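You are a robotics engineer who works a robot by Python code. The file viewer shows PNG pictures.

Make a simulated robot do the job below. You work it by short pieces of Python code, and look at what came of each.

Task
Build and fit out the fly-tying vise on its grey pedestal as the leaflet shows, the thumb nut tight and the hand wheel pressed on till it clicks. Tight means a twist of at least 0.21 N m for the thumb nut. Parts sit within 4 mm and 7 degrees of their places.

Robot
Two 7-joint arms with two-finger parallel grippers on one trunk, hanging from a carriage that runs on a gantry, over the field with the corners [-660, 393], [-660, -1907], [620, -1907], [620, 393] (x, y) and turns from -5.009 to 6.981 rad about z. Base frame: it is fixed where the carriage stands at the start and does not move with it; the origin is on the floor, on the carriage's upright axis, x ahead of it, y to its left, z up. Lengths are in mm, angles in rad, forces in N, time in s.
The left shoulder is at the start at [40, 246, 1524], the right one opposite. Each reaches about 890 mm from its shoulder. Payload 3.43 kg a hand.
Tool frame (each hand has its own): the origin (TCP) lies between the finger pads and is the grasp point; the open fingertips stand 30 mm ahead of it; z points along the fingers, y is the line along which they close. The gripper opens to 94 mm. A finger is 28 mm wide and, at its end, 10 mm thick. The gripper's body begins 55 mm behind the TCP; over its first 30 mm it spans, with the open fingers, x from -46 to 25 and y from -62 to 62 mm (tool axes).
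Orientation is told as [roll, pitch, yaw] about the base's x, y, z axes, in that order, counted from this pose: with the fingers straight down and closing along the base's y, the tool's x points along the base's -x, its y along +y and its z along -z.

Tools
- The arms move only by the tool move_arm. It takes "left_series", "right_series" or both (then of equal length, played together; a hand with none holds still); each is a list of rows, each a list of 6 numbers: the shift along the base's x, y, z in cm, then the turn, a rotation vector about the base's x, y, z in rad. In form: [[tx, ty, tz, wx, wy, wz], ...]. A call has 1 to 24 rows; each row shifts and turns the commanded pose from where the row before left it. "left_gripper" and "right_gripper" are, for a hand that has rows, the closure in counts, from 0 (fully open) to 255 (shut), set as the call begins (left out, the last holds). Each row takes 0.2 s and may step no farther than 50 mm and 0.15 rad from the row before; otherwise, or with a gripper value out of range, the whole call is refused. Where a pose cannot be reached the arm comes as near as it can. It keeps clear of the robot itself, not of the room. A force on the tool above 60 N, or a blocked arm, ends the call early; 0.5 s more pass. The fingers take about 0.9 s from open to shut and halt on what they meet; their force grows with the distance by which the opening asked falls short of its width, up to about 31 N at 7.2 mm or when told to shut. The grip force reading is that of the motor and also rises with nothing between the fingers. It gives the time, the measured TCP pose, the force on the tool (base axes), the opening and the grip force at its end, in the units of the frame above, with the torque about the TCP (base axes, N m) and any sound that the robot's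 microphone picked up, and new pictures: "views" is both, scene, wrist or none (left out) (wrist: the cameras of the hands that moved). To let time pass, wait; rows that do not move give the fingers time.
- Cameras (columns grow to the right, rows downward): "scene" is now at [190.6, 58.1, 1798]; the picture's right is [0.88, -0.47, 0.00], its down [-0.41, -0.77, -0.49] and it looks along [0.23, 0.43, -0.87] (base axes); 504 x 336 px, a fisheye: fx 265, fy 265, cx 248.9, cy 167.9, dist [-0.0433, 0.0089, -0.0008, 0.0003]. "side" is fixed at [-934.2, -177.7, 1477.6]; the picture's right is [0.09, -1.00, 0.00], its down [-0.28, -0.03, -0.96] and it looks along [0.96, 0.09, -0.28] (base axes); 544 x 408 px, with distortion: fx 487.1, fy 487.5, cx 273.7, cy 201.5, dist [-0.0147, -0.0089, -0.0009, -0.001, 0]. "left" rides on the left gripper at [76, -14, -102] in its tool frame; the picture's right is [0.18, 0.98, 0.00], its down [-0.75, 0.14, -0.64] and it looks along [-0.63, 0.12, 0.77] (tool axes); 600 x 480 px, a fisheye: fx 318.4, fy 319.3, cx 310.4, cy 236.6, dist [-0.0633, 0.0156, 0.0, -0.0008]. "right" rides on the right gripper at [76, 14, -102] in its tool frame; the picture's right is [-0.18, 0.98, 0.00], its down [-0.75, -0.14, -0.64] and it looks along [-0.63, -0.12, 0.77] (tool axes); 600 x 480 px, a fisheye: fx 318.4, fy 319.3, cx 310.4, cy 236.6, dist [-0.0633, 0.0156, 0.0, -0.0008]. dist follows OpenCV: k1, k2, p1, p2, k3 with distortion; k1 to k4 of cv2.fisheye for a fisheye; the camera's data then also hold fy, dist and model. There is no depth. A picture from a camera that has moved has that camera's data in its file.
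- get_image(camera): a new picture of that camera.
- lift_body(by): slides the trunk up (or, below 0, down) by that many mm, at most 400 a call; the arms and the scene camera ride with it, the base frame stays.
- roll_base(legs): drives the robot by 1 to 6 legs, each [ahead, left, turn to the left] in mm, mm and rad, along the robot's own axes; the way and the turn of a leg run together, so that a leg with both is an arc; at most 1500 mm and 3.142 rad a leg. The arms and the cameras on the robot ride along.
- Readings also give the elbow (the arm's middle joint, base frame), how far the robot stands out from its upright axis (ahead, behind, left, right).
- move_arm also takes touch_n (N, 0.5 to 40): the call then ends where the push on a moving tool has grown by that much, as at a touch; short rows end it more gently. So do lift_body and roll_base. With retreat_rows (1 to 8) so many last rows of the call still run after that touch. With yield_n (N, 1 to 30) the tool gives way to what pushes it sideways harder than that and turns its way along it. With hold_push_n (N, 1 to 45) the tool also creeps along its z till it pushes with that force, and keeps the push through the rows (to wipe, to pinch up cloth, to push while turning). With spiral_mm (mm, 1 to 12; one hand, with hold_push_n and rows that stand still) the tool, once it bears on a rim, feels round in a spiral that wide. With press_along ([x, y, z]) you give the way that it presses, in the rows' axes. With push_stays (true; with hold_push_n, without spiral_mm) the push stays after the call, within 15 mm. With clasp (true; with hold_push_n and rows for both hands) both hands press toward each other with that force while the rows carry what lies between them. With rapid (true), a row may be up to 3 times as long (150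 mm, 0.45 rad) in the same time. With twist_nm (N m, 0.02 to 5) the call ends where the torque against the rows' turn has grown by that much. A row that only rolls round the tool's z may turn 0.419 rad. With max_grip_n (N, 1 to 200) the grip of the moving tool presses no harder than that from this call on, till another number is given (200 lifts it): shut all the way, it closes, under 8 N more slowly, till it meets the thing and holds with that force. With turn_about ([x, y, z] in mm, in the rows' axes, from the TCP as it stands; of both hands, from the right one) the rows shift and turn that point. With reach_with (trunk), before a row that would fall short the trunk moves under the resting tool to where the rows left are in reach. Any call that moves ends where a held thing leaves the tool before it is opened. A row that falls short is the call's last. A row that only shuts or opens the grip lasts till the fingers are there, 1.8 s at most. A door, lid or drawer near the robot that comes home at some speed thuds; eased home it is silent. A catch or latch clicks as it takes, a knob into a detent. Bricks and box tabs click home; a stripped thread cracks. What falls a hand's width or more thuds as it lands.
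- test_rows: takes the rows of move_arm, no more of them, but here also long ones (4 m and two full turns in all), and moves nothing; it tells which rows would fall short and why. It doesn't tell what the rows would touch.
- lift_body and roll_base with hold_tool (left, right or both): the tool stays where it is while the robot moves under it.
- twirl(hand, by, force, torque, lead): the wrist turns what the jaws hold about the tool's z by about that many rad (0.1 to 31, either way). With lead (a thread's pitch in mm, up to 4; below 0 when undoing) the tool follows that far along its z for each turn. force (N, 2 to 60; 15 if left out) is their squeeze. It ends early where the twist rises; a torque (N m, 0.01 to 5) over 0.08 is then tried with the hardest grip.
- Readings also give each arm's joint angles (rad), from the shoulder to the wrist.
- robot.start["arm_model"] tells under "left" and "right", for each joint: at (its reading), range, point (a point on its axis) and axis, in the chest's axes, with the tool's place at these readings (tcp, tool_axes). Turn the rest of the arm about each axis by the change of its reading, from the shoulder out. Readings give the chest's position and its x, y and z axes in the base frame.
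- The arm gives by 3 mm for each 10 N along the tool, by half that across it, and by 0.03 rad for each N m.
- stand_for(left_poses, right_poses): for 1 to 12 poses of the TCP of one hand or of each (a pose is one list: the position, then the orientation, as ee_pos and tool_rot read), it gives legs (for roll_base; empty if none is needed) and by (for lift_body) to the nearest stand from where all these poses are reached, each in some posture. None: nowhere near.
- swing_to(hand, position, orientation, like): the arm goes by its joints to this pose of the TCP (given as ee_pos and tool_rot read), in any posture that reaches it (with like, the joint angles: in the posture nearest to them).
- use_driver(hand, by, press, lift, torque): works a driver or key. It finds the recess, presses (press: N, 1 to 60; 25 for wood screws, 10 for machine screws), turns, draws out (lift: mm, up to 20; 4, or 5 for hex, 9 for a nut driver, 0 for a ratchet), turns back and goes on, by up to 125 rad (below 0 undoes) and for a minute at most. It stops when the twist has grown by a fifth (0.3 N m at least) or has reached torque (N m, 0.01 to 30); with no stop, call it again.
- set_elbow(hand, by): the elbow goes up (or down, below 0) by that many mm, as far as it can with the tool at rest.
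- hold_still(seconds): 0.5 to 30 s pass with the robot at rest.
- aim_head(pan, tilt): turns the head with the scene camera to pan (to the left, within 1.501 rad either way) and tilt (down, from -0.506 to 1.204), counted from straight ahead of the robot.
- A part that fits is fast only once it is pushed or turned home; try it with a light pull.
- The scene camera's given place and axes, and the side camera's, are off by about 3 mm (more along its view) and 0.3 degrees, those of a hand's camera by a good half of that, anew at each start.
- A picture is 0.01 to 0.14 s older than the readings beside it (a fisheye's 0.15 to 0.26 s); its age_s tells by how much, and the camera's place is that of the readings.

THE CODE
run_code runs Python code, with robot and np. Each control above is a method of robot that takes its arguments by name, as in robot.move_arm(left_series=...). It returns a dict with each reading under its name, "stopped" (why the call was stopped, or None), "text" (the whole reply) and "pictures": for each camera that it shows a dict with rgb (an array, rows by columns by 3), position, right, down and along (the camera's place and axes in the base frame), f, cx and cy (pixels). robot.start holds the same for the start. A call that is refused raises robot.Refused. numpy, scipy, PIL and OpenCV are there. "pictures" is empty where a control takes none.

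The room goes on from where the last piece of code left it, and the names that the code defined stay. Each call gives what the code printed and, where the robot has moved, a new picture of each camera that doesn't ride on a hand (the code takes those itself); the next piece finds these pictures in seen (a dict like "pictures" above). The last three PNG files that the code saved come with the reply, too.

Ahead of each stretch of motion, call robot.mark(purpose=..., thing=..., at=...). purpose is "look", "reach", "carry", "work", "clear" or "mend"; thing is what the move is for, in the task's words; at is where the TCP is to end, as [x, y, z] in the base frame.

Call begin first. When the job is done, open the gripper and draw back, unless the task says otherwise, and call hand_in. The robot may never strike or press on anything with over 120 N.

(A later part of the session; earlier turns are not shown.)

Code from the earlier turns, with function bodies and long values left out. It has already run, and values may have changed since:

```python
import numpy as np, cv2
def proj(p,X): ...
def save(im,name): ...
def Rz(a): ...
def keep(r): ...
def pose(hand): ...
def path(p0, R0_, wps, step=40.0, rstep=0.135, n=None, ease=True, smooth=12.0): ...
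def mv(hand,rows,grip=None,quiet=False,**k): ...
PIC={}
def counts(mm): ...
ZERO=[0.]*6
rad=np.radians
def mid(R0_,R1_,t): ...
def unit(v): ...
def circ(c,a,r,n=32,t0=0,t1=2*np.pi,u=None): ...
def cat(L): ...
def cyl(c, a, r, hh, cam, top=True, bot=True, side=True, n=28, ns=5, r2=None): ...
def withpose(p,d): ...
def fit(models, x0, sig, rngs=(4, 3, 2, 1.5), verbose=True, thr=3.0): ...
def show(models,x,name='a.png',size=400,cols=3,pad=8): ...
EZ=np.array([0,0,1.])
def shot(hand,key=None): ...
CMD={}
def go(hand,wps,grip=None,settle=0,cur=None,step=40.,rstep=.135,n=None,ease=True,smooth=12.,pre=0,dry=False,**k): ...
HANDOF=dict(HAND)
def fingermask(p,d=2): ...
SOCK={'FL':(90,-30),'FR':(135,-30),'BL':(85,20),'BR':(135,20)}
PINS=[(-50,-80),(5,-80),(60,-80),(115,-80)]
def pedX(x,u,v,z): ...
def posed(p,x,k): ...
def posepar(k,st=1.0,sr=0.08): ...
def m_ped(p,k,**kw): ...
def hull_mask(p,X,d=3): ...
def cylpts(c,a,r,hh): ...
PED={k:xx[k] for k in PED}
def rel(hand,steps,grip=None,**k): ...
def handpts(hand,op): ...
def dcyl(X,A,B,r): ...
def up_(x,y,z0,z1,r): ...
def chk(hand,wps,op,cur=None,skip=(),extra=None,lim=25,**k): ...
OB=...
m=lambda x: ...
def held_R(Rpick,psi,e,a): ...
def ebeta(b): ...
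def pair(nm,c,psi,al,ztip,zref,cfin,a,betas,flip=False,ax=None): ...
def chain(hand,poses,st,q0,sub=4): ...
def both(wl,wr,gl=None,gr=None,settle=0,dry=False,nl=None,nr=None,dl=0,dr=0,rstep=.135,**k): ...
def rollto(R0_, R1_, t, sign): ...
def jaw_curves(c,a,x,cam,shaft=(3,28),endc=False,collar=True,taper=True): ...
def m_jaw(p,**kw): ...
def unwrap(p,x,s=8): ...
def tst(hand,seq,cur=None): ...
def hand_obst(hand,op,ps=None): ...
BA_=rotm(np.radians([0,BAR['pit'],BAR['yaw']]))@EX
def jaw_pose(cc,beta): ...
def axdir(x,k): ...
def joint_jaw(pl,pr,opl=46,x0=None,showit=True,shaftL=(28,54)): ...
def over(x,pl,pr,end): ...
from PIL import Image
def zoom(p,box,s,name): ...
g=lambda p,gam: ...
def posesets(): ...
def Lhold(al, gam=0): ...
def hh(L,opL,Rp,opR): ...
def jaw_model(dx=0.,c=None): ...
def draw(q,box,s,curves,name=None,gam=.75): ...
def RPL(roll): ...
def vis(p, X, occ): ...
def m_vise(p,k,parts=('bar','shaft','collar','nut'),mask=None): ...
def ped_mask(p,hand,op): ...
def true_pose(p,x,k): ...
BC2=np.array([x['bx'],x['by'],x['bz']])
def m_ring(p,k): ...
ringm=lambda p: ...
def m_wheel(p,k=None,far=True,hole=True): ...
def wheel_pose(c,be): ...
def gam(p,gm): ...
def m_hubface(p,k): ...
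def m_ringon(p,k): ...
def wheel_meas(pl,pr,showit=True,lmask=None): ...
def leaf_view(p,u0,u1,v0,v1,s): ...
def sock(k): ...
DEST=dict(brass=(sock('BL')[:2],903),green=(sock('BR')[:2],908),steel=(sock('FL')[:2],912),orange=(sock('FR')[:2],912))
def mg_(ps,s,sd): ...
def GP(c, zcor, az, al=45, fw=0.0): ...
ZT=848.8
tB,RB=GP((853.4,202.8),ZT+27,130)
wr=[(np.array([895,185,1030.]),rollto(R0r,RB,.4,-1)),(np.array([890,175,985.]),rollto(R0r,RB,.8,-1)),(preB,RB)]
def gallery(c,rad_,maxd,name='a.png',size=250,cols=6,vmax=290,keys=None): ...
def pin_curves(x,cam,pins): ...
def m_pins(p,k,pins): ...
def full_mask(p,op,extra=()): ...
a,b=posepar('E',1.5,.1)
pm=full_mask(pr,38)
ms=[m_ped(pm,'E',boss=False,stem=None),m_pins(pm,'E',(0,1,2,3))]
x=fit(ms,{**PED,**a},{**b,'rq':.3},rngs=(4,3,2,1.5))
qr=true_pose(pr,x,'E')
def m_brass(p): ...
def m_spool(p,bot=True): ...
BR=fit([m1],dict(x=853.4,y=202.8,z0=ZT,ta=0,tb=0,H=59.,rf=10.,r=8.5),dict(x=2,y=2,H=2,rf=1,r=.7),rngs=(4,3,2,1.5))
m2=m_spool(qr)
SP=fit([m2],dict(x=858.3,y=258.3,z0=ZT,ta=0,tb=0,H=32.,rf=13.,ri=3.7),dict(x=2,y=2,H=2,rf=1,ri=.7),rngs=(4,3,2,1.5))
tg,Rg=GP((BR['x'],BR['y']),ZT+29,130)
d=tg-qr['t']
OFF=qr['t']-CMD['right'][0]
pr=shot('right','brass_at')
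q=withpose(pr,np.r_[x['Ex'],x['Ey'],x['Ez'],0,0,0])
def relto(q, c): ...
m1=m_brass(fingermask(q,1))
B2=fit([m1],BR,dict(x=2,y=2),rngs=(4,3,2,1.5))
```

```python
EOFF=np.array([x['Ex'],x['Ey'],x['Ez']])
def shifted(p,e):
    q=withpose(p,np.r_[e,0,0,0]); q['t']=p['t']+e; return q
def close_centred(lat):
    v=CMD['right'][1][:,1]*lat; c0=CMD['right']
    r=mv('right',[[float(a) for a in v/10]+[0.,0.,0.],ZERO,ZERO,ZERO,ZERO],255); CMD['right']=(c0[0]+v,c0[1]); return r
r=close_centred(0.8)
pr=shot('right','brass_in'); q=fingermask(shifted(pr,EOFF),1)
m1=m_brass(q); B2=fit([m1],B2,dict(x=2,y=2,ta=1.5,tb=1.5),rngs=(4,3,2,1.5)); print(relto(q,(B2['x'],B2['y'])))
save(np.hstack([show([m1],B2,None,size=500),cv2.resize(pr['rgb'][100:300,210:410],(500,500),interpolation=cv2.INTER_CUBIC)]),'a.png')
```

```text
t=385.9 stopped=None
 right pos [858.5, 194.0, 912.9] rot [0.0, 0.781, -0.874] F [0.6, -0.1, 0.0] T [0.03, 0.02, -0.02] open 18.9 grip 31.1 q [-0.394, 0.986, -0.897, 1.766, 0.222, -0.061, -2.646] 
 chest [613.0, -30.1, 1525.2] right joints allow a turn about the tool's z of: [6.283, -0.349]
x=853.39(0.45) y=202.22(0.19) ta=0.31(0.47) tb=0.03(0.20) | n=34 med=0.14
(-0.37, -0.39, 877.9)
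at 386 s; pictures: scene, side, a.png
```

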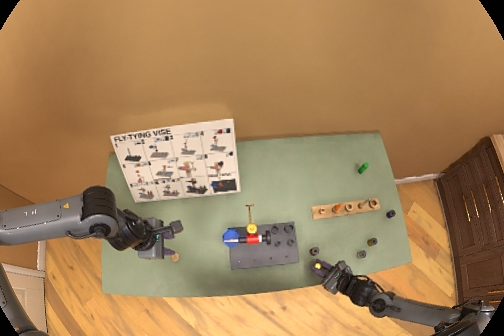

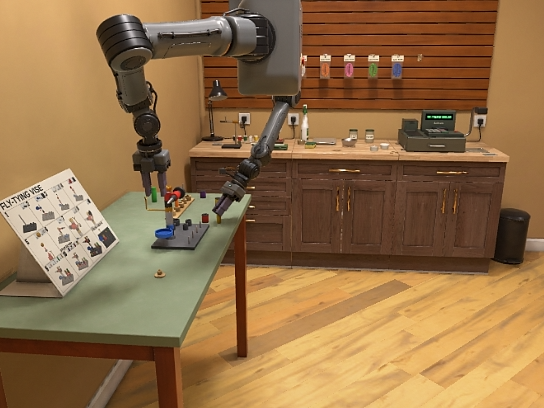

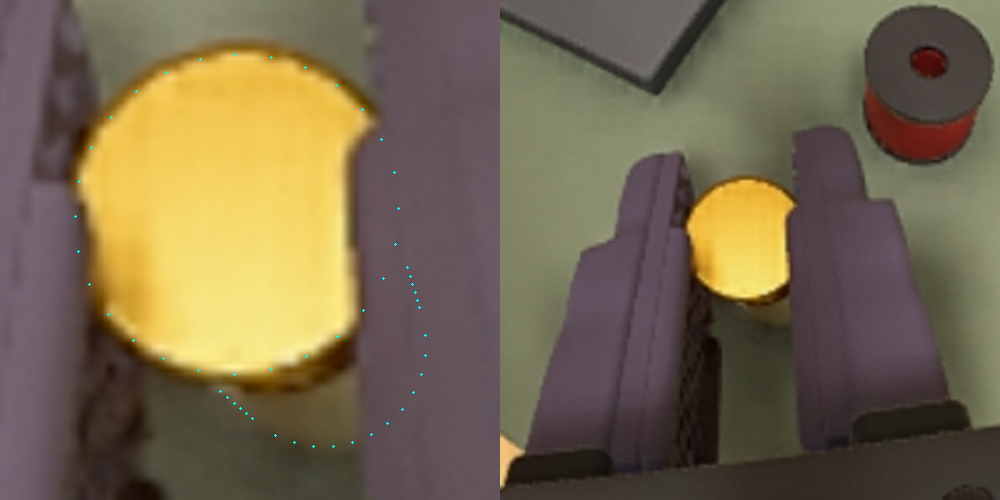

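```python
def hold_of(q,c):   # bottom centre and axis in the tool frame
    return dict(c=q['R'].T@(np.array(c,float)-q['t']),a=q['R'].T@EZ)
def put_pose(H,c,az):
    e0=unit(EZ-H['a']*H['a'][2]); F0=np.array([e0,np.cross(H['a'],e0),H['a']]).T
    R=Rz(rad(az))@F0.T; return np.array(c,float)-R@H['c'],R
def held_pts(H,r_,L): return np.vstack([circ(H['c']+H['a']*s_,H['a'],r_,10)[0] for s_ in np.linspace(0,L,6)])
HB=hold_of(q,(B2['x']+.2,B2['y']+.15,ZT)); print(HB)
OB.pop('brass',None)
tP,RPp=put_pose(HB,[*DEST['brass'][0],882.7+5],135); tP=tP-OFF; t0_,R0r=CMD['right']
wr=[(t0_+[0,0,48],R0r,25),(tP+[22,-22,16],RPp),(tP,RPp,15)]
chk('right',wr,19,extra=held_pts(HB,10,57),lim=25,skip=('table',)); chk('right',[(tP+OFF-[0,0,26],RPp)],30,cur=(tP+OFF,RPp)); go('right',wr,dry=True);
```

```text
{'c': array([-34.77,  -0.11,  50.38]), 'a': array([ 0.7 , -0.  , -0.71])}
clearance {'red': (24.3, 'finger', 0.0), 'socks': (8.1, 'held', 10.0), 'wheelon': (20.9, 'body', 10.0)}
clearance {'wheelon': (22.2, 'body', 0.0), 'socks': (8.1, 'finger', 1.0)}
right 10 rows: every row is in reach
at 386 s; pictures: scene, side
```

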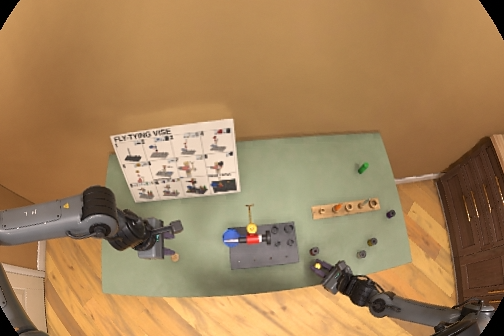

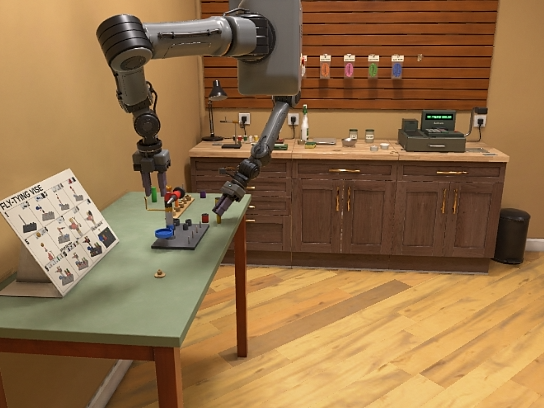

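```python
robot.mark(purpose='carry',thing='brass tool',at=[float(a) for a in (tP-[0,0,26]).round(1)])
r=go('right',wr,settle=2)
pr=shot('right','brass_hov'); Image.fromarray(g(pr,.8)['rgb']).resize((1200,960),Image.LANCZOS).save('r.png')
def hover_fit(pr,op,H,r_,L,extra=(),socks=SOCK,pins=(0,1,2,3),init=(1,.5,-3)):
    hp=pr['t']+held_pts(H,r_,L)@pr['R'].T
    pm=full_mask(pr,op,list(extra)+[hp]); a,b=posepar('E',1.5,.1); a.update(Ex=init[0],Ey=init[1],Ez=init[2])
    ms=[m_ped(pm,'E',boss=False,stem=None,socks=socks)]+([m_pins(pm,'E',pins)] if pins else [])
    x=fit(ms,{**PED,**a},b,rngs=(4,3,2,1.5)); q=true_pose(pr,x,'E'); return q,x,ms
PED['rq']=2.97
qr,x,ms=hover_fit(pr,19,HB,10.3,57); show(ms[:1],x,'a.png',size=900)
bot=qr['t']+qr['R']@HB['c']; print('bottom',bot,'socket',sock('BL'),'axis',qr['R']@HB['a'])
```

```text
t=388.4 stopped=None
 right pos [733.4, 345.4, 952.0] rot [0.003, 0.781, -0.782] F [0.4, -0.5, -1.2] T [0.0, -0.01, -0.01] open 18.9 grip 31.1 q [0.009, 0.726, -0.899, 1.735, -0.147, -0.372, -2.609] 
 chest [613.1, -30.1, 1525.2] right joints allow a turn about the tool's z of: [4.189, -1.222]
 read-cmd [1.6  1.17 0.64] [ 0.09 -0.1   0.09]
Ex=-0.67(0.39) Ey=-1.14(0.35) Ez=-2.51(0.36) Ea=-0.01(0.09) Eb=0.05(0.09) Ec=0.07(0.05) | n=42 med=0.13
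bottom [724.97 351.84 888.53] socket [725.46 352.28 882.69] axis [-0. -0.  1.]
at 388 s; pictures: scene, side, r.png, a.png
```

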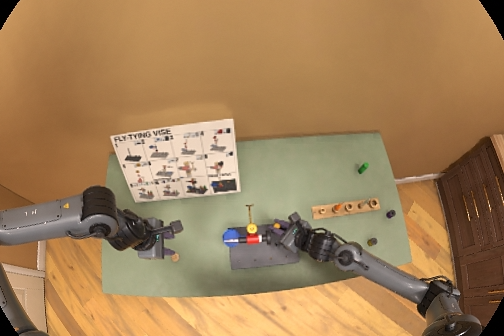

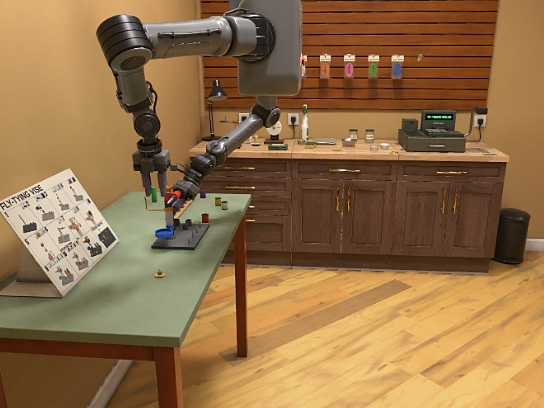

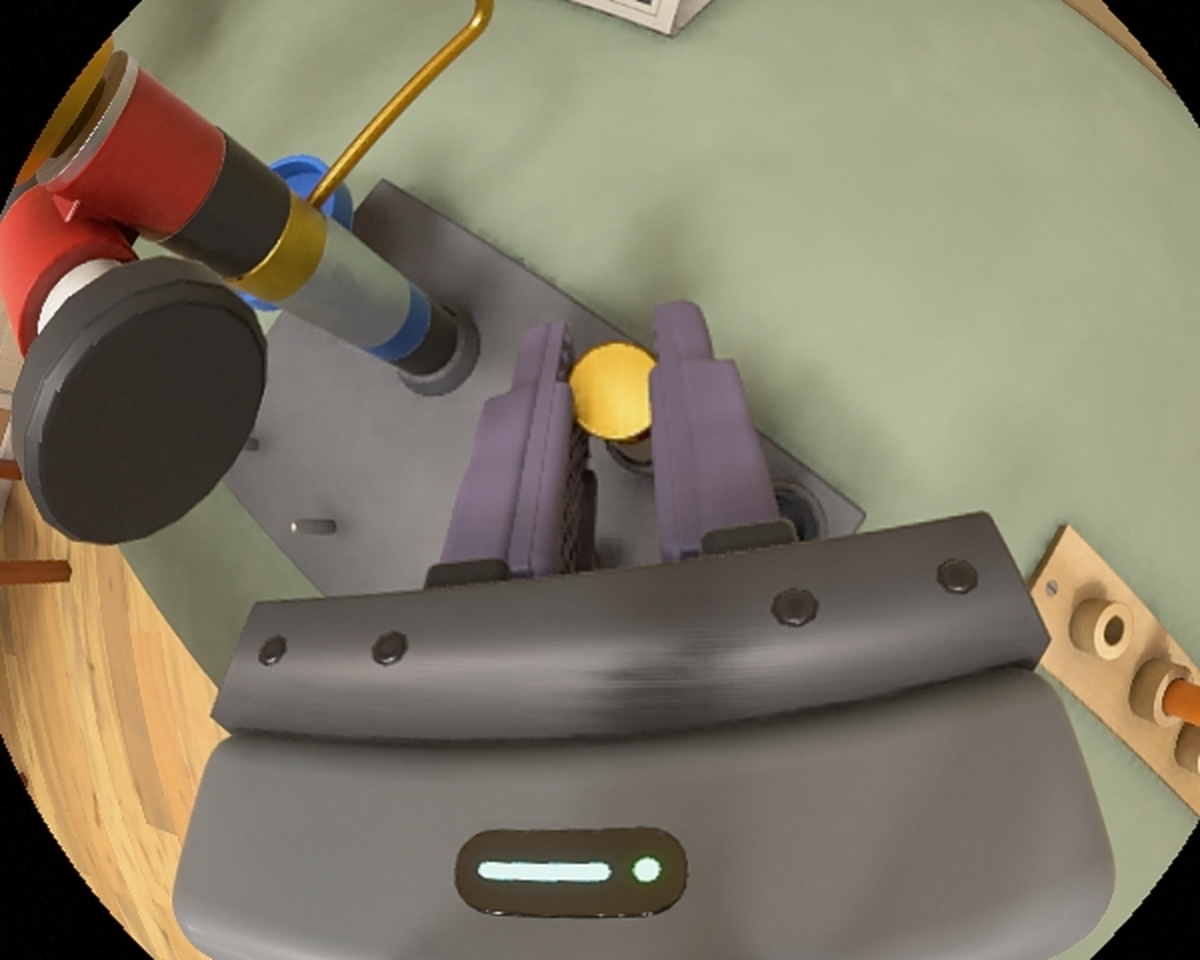

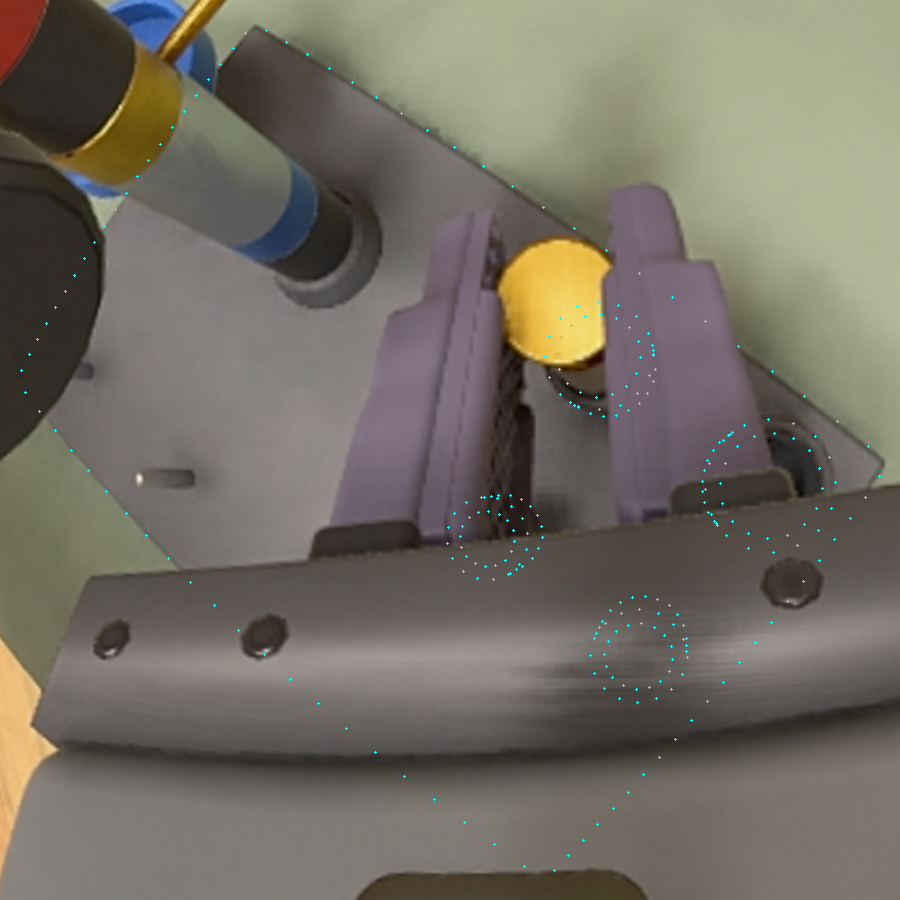

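```python
ax_=qr['R']@HB['a']
im1=draw(qr,(275,160,345,245),9,[(circ(bot,ax_,8.93,40)[0],(255,255,0)),(circ(bot+ax_*56.7,ax_,10,40)[0],(0,255,255)),(circ(sock('BL'),EZ,12.65,40)[0],(255,0,255))],gam=.6)
save(im1,'a.png')
def insert(d,depth,touch=4,step=3.,**k):
    n=int(np.ceil((depth-3)/step)); z0=pose('right')[0][2]
    r=rel('right',[(d[0],d[1],-3)]+[(0,0,-step)]*n+[(0,0,-1.5)]*2,touch_n=touch,**k); print('went down',z0-pose('right')[0][2],'of',depth); return r
d=sock('BL')-bot
```

```text
at 388 s; pictures: a.png
```

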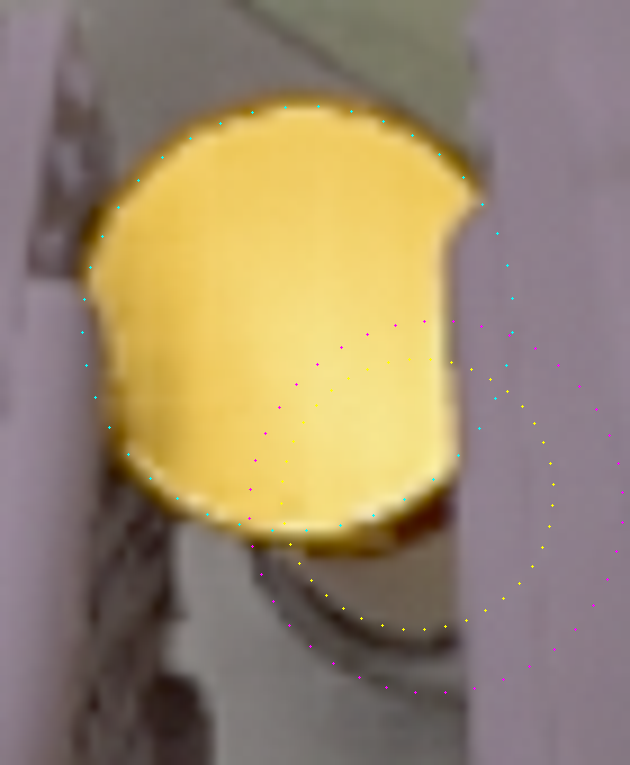

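```python
r=insert(d,bot[2]-861.5)
pr=shot('right','brass_down'); zoom(g(pr,.7),(240,130,400,290),5,'a.png')
```

```text
t=390.9 stopped=stopped in row 10 (right hand): the force on the tool changed by as much as was asked; the commanded pose now lies on the row's line, as far along as the tool got
 right pos [732.8, 346.1, 926.5] rot [0.003, 0.782, -0.782] F [0.6, 0.1, 0.8] T [0.01, 0.0, 0.01] open 18.9 grip 31.0 q [0.019, 0.686, -0.922, 1.644, -0.124, -0.318, -2.637] 
 chest [613.0, -30.1, 1525.1] right joints allow a turn about the tool's z of: [4.189, -1.222] stopped in row 10 (right hand): the force on the tool changed by as much as was asked; the commanded pose now lies on the row's line, as far along as the tool got
went down 25.5 of 27.025218797249863
at 391 s; pictures: scene, side, a.png
```

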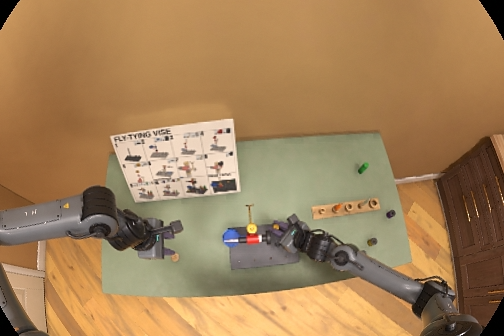

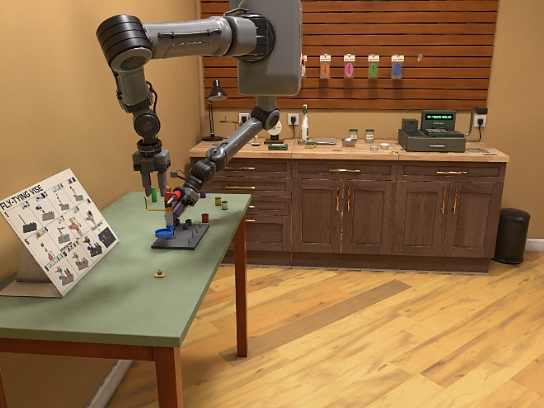

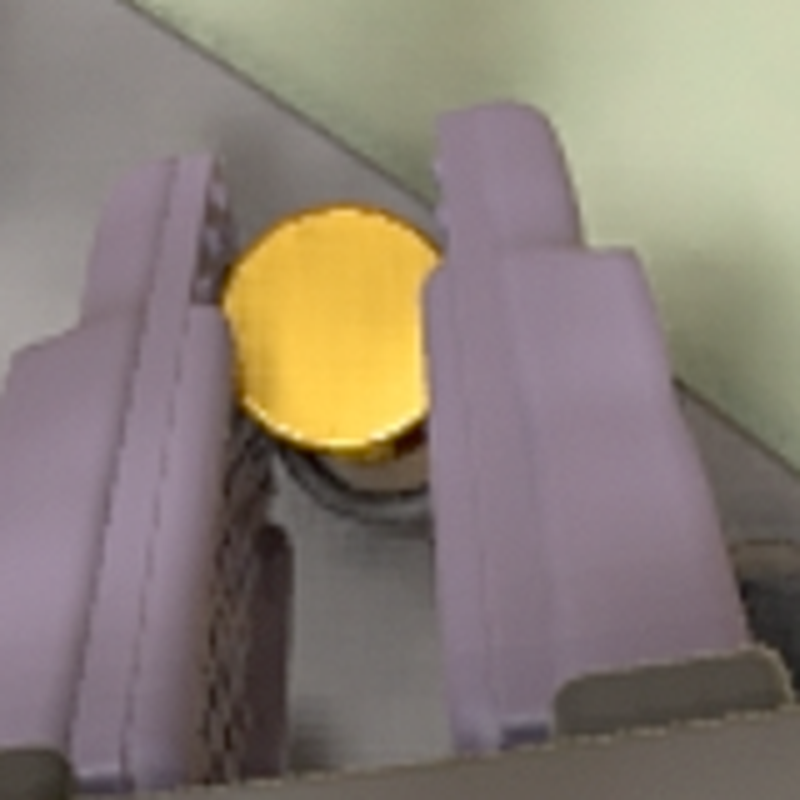

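```python
OB['brass']=up_(*DEST['brass'][0],861.5,920,10.3)
OB['orange']=lambda X:np.minimum(dcyl(X,[961,401,855],[961,401,926],7.5),dcyl(X,[961,401,855],[961,401,962],2))
t0_,R0r=CMD['right']; back=(t0_-R0r[:,2]*38,R0r,20)
tG,RG_=GP((1117.4,550),ZT+29,80); tG=tG-OFF; preG=tG-RG_[:,2]*40
wr=[(np.array([850,360,1020.]),mid(R0r,RG_,.35)),(np.array([1040,470,1010.]),mid(R0r,RG_,.9)),(preG,RG_,30)]
chk('right',[back]+wr+[(tG,RG_)],40,lim=35,skip=('table',))
tP,RPp=GP(DEST['green'][0],861.5+29,110)
print(tst('right',[w[:2] for w in [back]+wr]+[(tG,RG_),(tG+[0,0,100],RG_),(np.array([850,380,1020.]),RPp),(tP+[0,0,30],RPp),(tP,RPp)]))
```

```text
clearance {'plate': (33.8, 'finger', 0.0), 'socks': (13.9, 'finger', 0.0), 'brass': (8.7, 'finger', 1.3), 'wheelon': (25.0, 'body', 0.0), 'orange': (31.1, 'finger', 8.0), 'steel': (26.0, 'body', 16.0), 'green': (5.8, 'finger', 15.7)}
every row is in reach
at 391 s; pictures: scene, side
```

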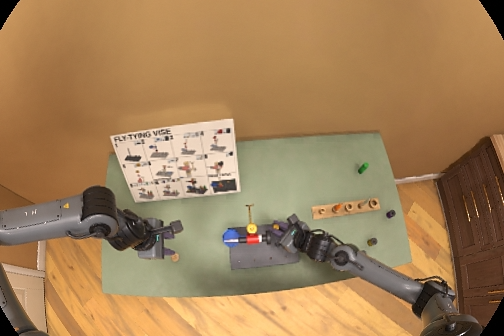

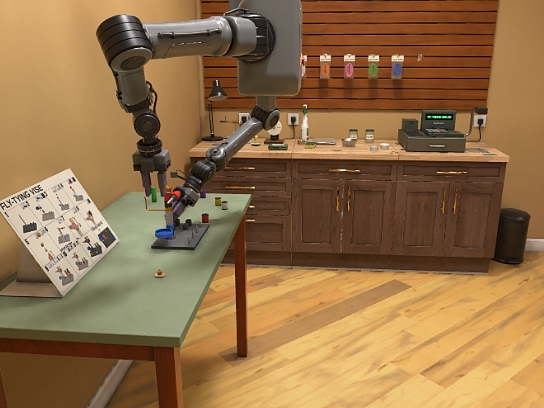

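```python
tG,RG_=GP((1117.4,550),ZT+29,90); tG=tG-OFF; preG=tG-RG_[:,2]*40
wr=[(np.array([850,360,1022.]),mid(R0r,RG_,.35)),(np.array([1050,470,1012.]),mid(R0r,RG_,.9)),(preG,RG_,30)]
print(tst('right',[w[:2] for w in [back]+wr]+[(tG,RG_)]))
robot.mark(purpose='clear',thing='brass tool',at=[float(a) for a in back[0].round(1)])
r=go('right',[back],grip=counts(40),pre=3)
pb=shot('right','brass_free')
robot.mark(purpose='reach',thing='green tool',at=[float(a) for a in tG.round(1)])
r=go('right',wr,settle=2)
pr=shot('right','green_pre'); Image.fromarray(g(pr,.8)['rgb']).resize((1200,960),Image.LANCZOS).save('r.png'); zoom(g(pb,.8),(200,60,420,290),4,'b.png')
```

```text
every row is in reach
t=392.8 stopped=None
 right pos [750.8, 327.0, 953.7] rot [0.003, 0.782, -0.784] F [0.6, 0.3, -0.2] T [-0.01, 0.03, -0.03] open 39.8 grip 0.1 q [-0.035, 0.791, -0.902, 1.782, -0.113, -0.349, -2.602] 
 chest [613.0, -30.1, 1525.1] right joints allow a turn about the tool's z of: [4.712, -0.524]
 read-cmd [-0.92 -0.15  0.24] [-0.   -0.   -0.11]
t=396.1 stopped=None
 right pos [1116.3, 510.9, 940.6] rot [-0.005, 0.782, -1.575] F [-0.3, 0.9, 0.8] T [0.01, 0.04, 0.02] open 39.8 grip 0.0 q [0.216, 0.834, -0.634, 1.061, -0.188, -0.106, -2.128] 
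 chest [613.0, -30.1, 1525.4] right joints allow a turn about the tool's z of: [6.283, -1.92]
 read-cmd [0.27 1.02 0.  ] [-0.19  0.2  -0.04]
at 396 s; pictures: scene, side, r.png, b.png
```

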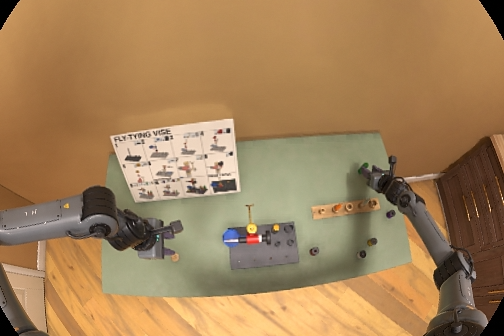

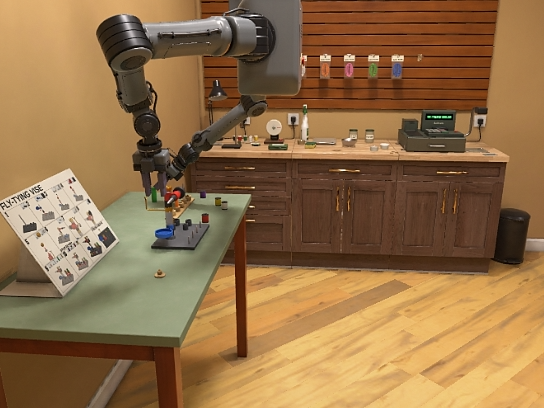

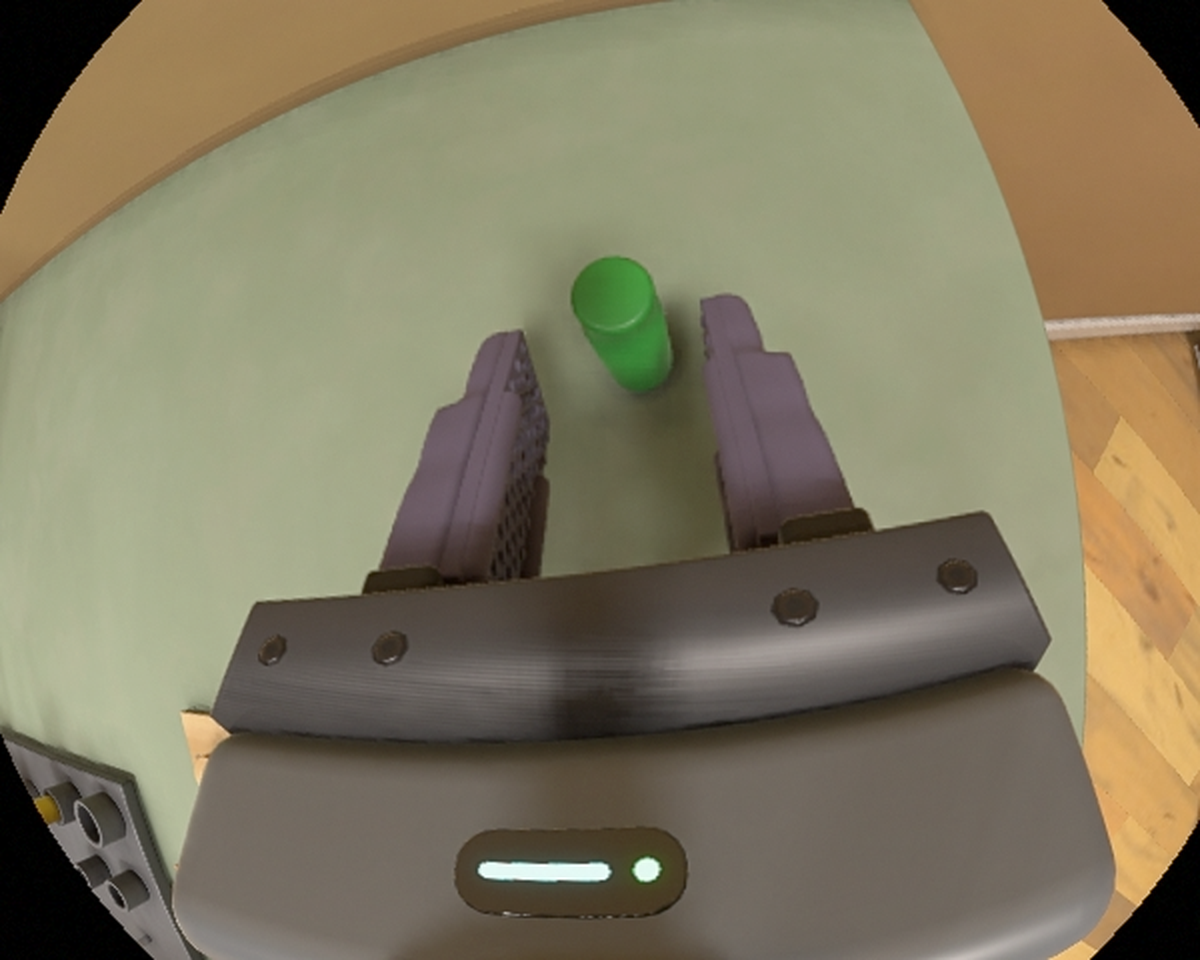

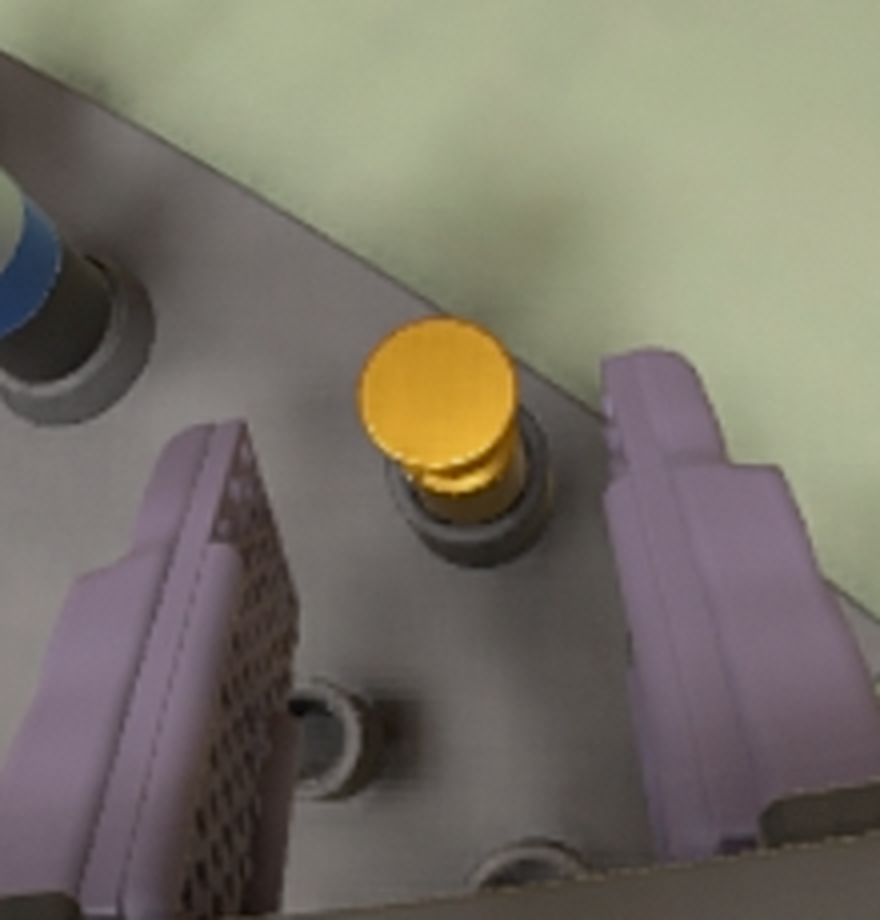

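```python
EOFF=np.array([0,0,-2.7]); q=shifted(pr,EOFF)
def m_green(p):
    def f(x):
        cam=p['position']; c=np.array([x['x'],x['y'],x['z0']]); a=unit([x['ta']/57.3,x['tb']/57.3,1]); d=cam-c; u=unit(d-a*(a@d))
        return (p,*cat([circ(c+a*x['H'],a,x['rf'],22,1.5,2*np.pi-1.5,u=u),cyl(c+a*x['hs'],a,x['r'],x['hs']-1,cam,top=False,ns=10,n=24)]))
    return f
m1=m_green(q); GR=fit([m1],dict(x=1117.8,y=549.5,z0=ZT,ta=0,tb=0,H=65.,rf=10.3,r=11.,hs=50.),dict(x=2,y=2,H=2,rf=1,r=.7),rngs=(5,3,2,1.5))
show([m1],GR,'a.png',size=700); gallery((1117.4,550,883),45,620,'b.png',size=300,cols=5); print(q['t'],relto(q,(GR['x'],GR['y'])))
```

```text
x=1115.90(0.08) y=550.53(0.30) H=64.76(0.81) rf=10.67(0.12) r=11.40(0.10) | n=54 med=0.08
[1116.02  510.32  938.07] (0.0, 28.98, 906.9)
at 396 s; pictures: a.png, b.png
```

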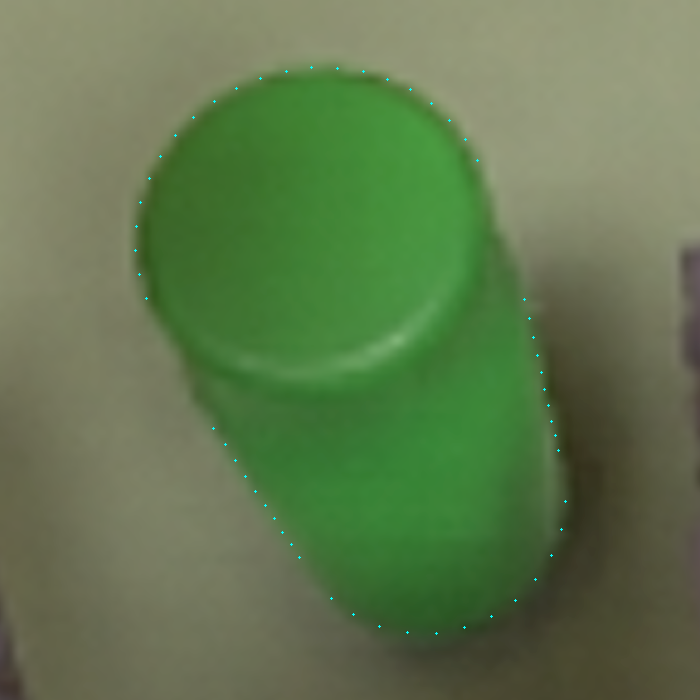

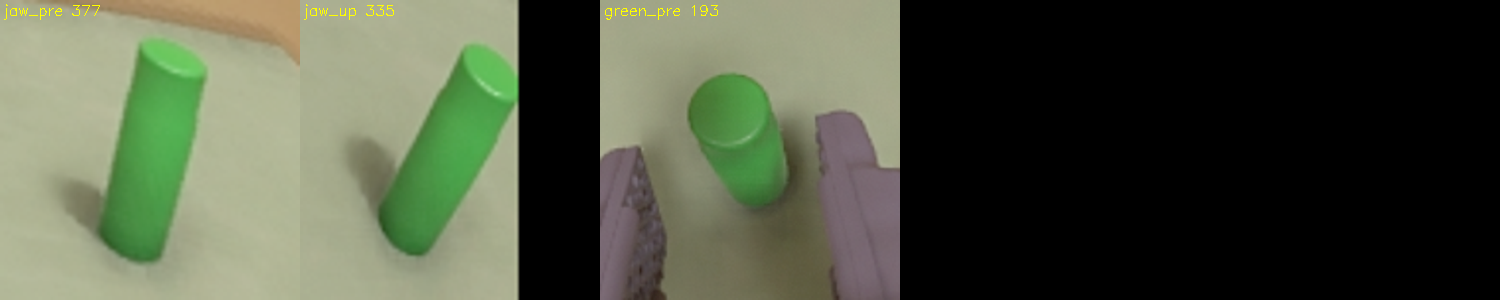

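```python
def pick(q,model,X,zcor,az,name,free=dict(x=2,y=2),tilt=dict(ta=1.,tb=1.),lim=2.5):
    tg,Rg=GP((X['x'],X['y']),zcor,az); d=tg-q['t']
    go('right',[(CMD['right'][0]+d,Rg,16)],settle=2)
    p=shot('right',name+'_at'); q=fingermask(shifted(p,EOFF),1); m=model(q); X1=fit([m],X,free,rngs=(4,3,2,1.5)); lat,fw,zc=relto(q,(X1['x'],X1['y'])); print('before closing',lat,fw,zc)
    i1=show([m],X1,None,size=450)
    if abs(lat)>lim or abs(fw)>3.5:
        save(i1,'a.png'); return None,None
    close_centred(lat if abs(lat)>0.3 else 0.)
    p=shot('right',name+'_in'); q=fingermask(shifted(p,EOFF),1); m=model(q); X2=fit([m],X1,{**free,**tilt},rngs=(4,3,2,1.5)); print('held',relto(q,(X2['x'],X2['y'])))
    save(np.hstack([i1,show([m],X2,None,size=450),cv2.resize(p['rgb'][100:300,210:410],(450,450),interpolation=cv2.INTER_CUBIC)]),'a.png')
    return q,X2
q,G2=pick(q,m_green,GR,ZT+27,90,'green')
```

```text
t=397.6 stopped=None
 right pos [1116.5, 537.3, 911.2] rot [-0.004, 0.781, -1.573] F [0.4, -0.1, 0.2] T [-0.03, -0.01, -0.03] open 39.8 grip 0.0 q [0.372, 0.696, -0.696, 0.766, -0.195, 0.002, -2.208] 
 chest [613.0, -30.1, 1525.3] right joints allow a turn about the tool's z of: [6.283, -2.094]
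 read-cmd [ 0.59 -1.48  1.76] [-0.25  0.16  0.04]
x=1116.49(0.04) y=550.20(0.05) | n=54 med=0.22
before closing 0.83 1.67 875.7
t=399.1 stopped=None
 right pos [1116.5, 537.4, 911.2] rot [-0.004, 0.781, -1.573] F [0.6, 0.6, -0.5] T [-0.02, -0.01, 0.01] open 22.7 grip 30.9 q [0.372, 0.696, -0.696, 0.764, -0.195, 0.002, -2.208] 
 chest [613.0, -30.1, 1525.3] right joints allow a turn about the tool's z of: [6.283, -2.094]
x=1115.99(0.28) y=550.81(0.12) ta=-0.12(0.28) tb=-0.21(0.13) | n=42 med=0.24
held (0.27, 2.18, 875.7)
at 399 s; pictures: scene, side, a.png
```

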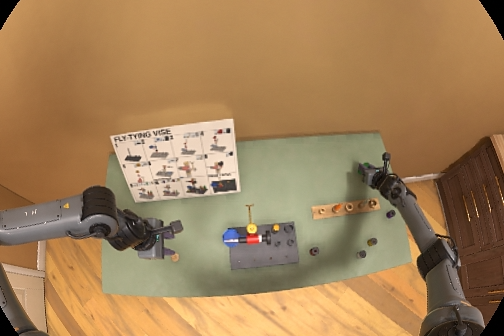

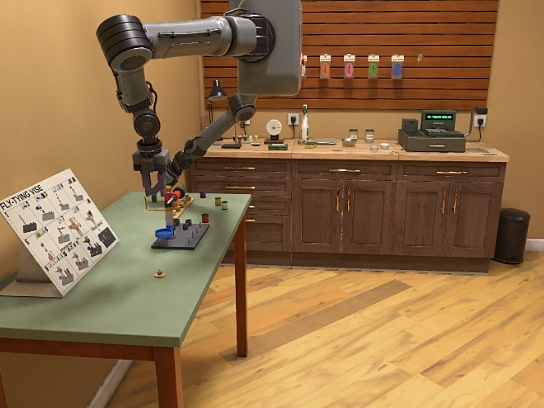

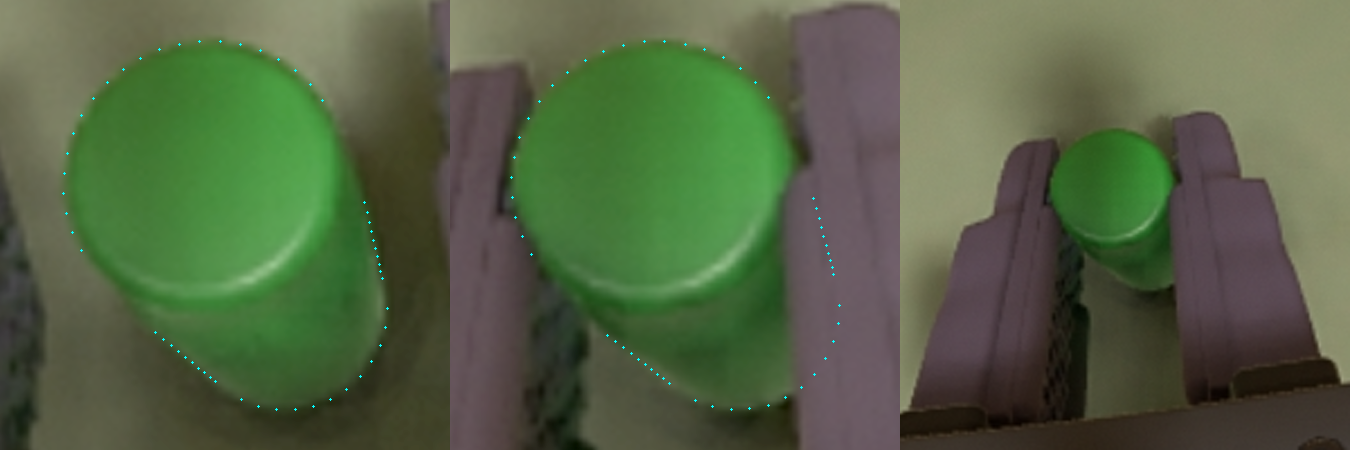

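```python
HG=hold_of(q,(G2['x']-.15,G2['y']-.15,ZT)); print(HG); OB.pop('green',None)
OFF=np.array([0.6,0.4,-2.7])
def min_clear(hand,wps,op,extra=None,skip=(),cur=None):
    p,R=CMD[hand] if cur is None else cur; poses=[(p,R)]+path(p,R,wps); D=handpts(hand,op)
    if extra is not None: D['held']=extra
    X=np.vstack(list(D.values())); return min(min(f(p_+X@R_.T).min() for n,f in OB.items() if n not in skip) for p_,R_ in poses)
def carry(wr,op,hp,name,at,skip=('table',),need=4):
    chk('right',wr,op,extra=hp,lim=25,skip=skip); t_=tst('right',[w[:2] for w in wr]+[(np.array(at),wr[-1][1])]); print(t_)
    if 'every row' not in t_ or min_clear('right',wr,op,hp,skip)<need: print('NOT MOVED'); return None
    robot.mark(purpose='carry',thing=name,at=[float(a) for a in np.round(at,1)])
    go('right',wr,settle=2); return shot('right',name.split()[0]+'_hov')
tP,RPp=put_pose(HG,[*DEST['green'][0],882.7+5],110); tP=tP-OFF; t0_,R0r=CMD['right']
wr=[(t0_+[-4,0,45],R0r,25),(np.array([1060,525,1010.]),mid(R0r,RPp,.2)),(np.array([850,400,1005.]),mid(R0r,RPp,.9)),(tP+[8,4,20],RPp),(tP,RPp,15)]
pr=carry(wr,22.7,held_pts(HG,11.4,65),'green tool',tP-[0,0,26])
BRASSX=cylpts([*DEST['brass'][0],920],EZ,11,40)
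if pr is not None:
    qr,x,ms=hover_fit(pr,22.7,HG,11.4,65,extra=[BRASSX],init=(0,0,-2.6))
    bot=qr['t']+qr['R']@HG['c']; ax_=qr['R']@HG['a']; print('bottom',bot,'socket',sock('BR'),'axis',ax_)
    im1=draw(qr,(265,150,355,250),8,[(circ(bot+ax_,ax_,11.4,40)[0],(255,255,0)),(circ(bot+ax_*64.8,ax_,10.67,40)[0],(0,255,255)),(circ(sock('BR'),EZ,15.3,40)[0],(255,0,255))],gam=.6)
    save(np.hstack([show(ms[:1],x,None,size=800),im1]),'a.png')
```

```text
{'c': array([-31.5 ,   0.2 ,  50.53]), 'a': array([ 0.7 , -0.  , -0.71])}
clearance {'socks': (7.4, 'held', 15.0), 'brass': (17.9, 'finger', 15.0)}
every row is in reach
t=402.6 stopped=None
 right pos [777.8, 338.9, 947.5] rot [-0.007, 0.783, -1.231] F [-0.4, -1.0, -0.8] T [-0.02, -0.06, 0.0] open 22.7 grip 30.5 q [-0.117, 0.717, -0.923, 1.784, 0.279, -0.527, -2.525] 
 chest [611.8, -29.5, 1524.4] right joints allow a turn about the tool's z of: [3.84, -1.222]
 read-cmd [-1.7  -0.59 -0.95] [ 0.05  0.14 -0.08]
Ex=1.39(0.47) Ey=-0.27(0.36) Ez=-1.21(0.44) Ea=0.05(0.09) Eb=-0.02(0.09) Ec=0.07(0.05) | n=47 med=0.14
bottom [774.74 350.37 887.93] socket [775.64 352.34 882.69] axis [ 0. -0.  1.]
at 403 s; pictures: scene, side, a.png
```

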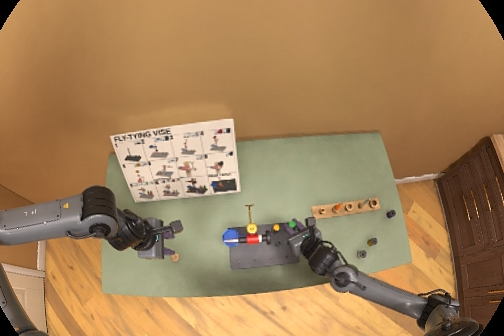

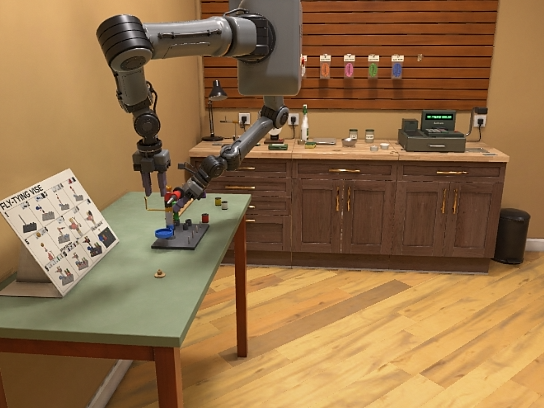

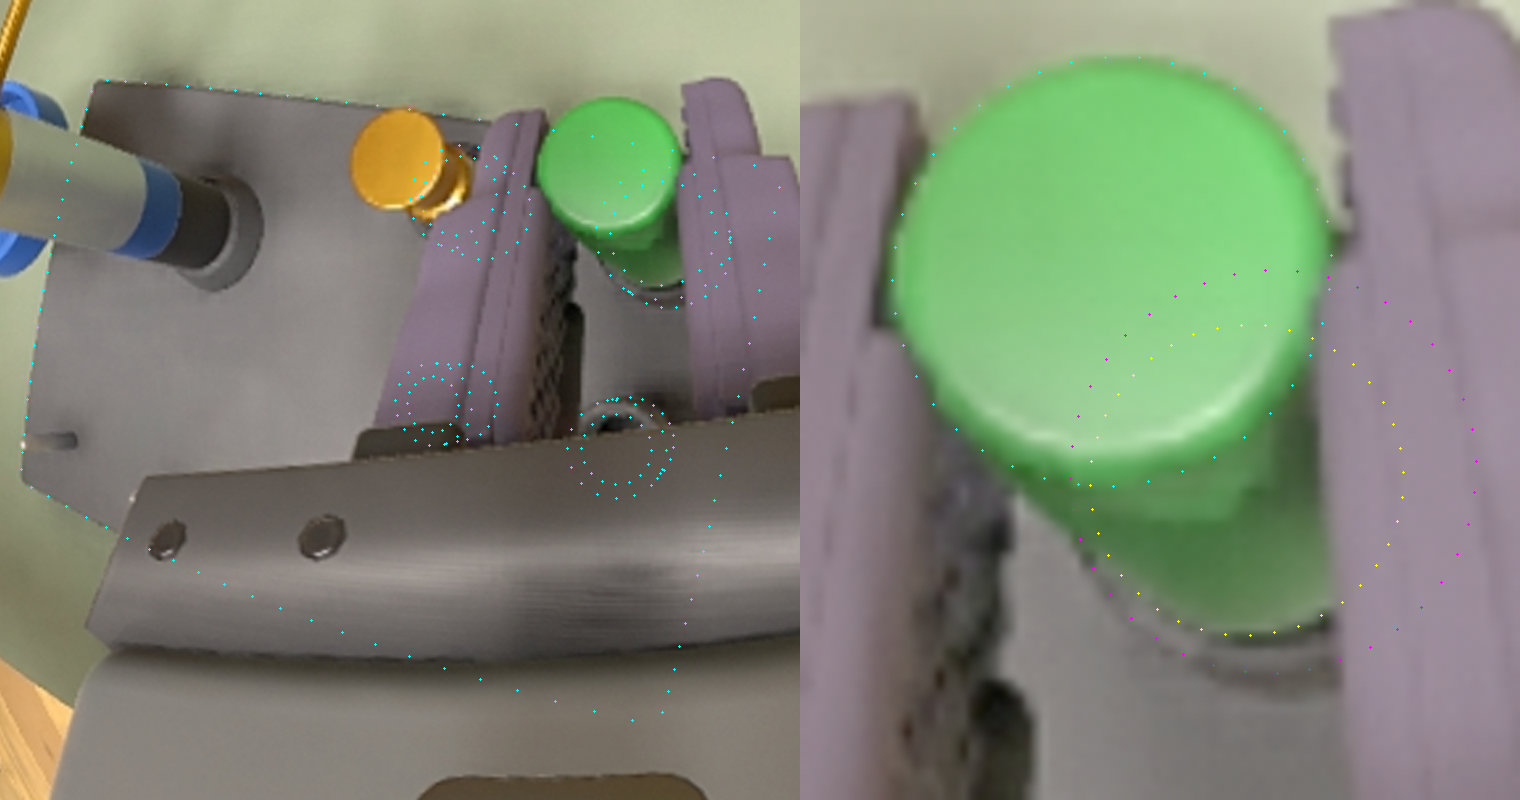

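```python
def insert(d,depth,touch=4,step=3.,first=2.,**k):
    n=int(np.ceil((depth-first)/step)); z0=pose('right')[0][2]
    r=rel('right',[(d[0],d[1],-first)]+[(0,0,-step)]*n+[(0,0,-1.5)]*2,touch_n=touch,**k); print('went down',z0-pose('right')[0][2],'of',depth); return r
r=insert(sock('BR')-bot,bot[2]-861.5,first=1.5)
pr=shot('right','green_down'); zoom(g(pr,.7),(240,130,400,290),5,'a.png')
```

```text
t=405.3 stopped=stopped in row 11 (right hand): the force on the tool changed by as much as was asked; the commanded pose now lies on the row's line, as far along as the tool got
 right pos [780.5, 342.1, 924.1] rot [-0.007, 0.783, -1.231] F [-0.7, -0.5, -0.1] T [0.0, 0.0, -0.02] open 22.4 grip 30.9 q [-0.099, 0.681, -0.937, 1.695, 0.278, -0.473, -2.522] 
 chest [611.7, -29.5, 1524.3] right joints allow a turn about the tool's z of: [3.665, -1.396] stopped in row 11 (right hand): the force on the tool changed by as much as was asked; the commanded pose now lies on the row's line, as far along as the tool got
went down 23.399999999999977 of 26.427507527929606
at 405 s; pictures: scene, side, a.png
```

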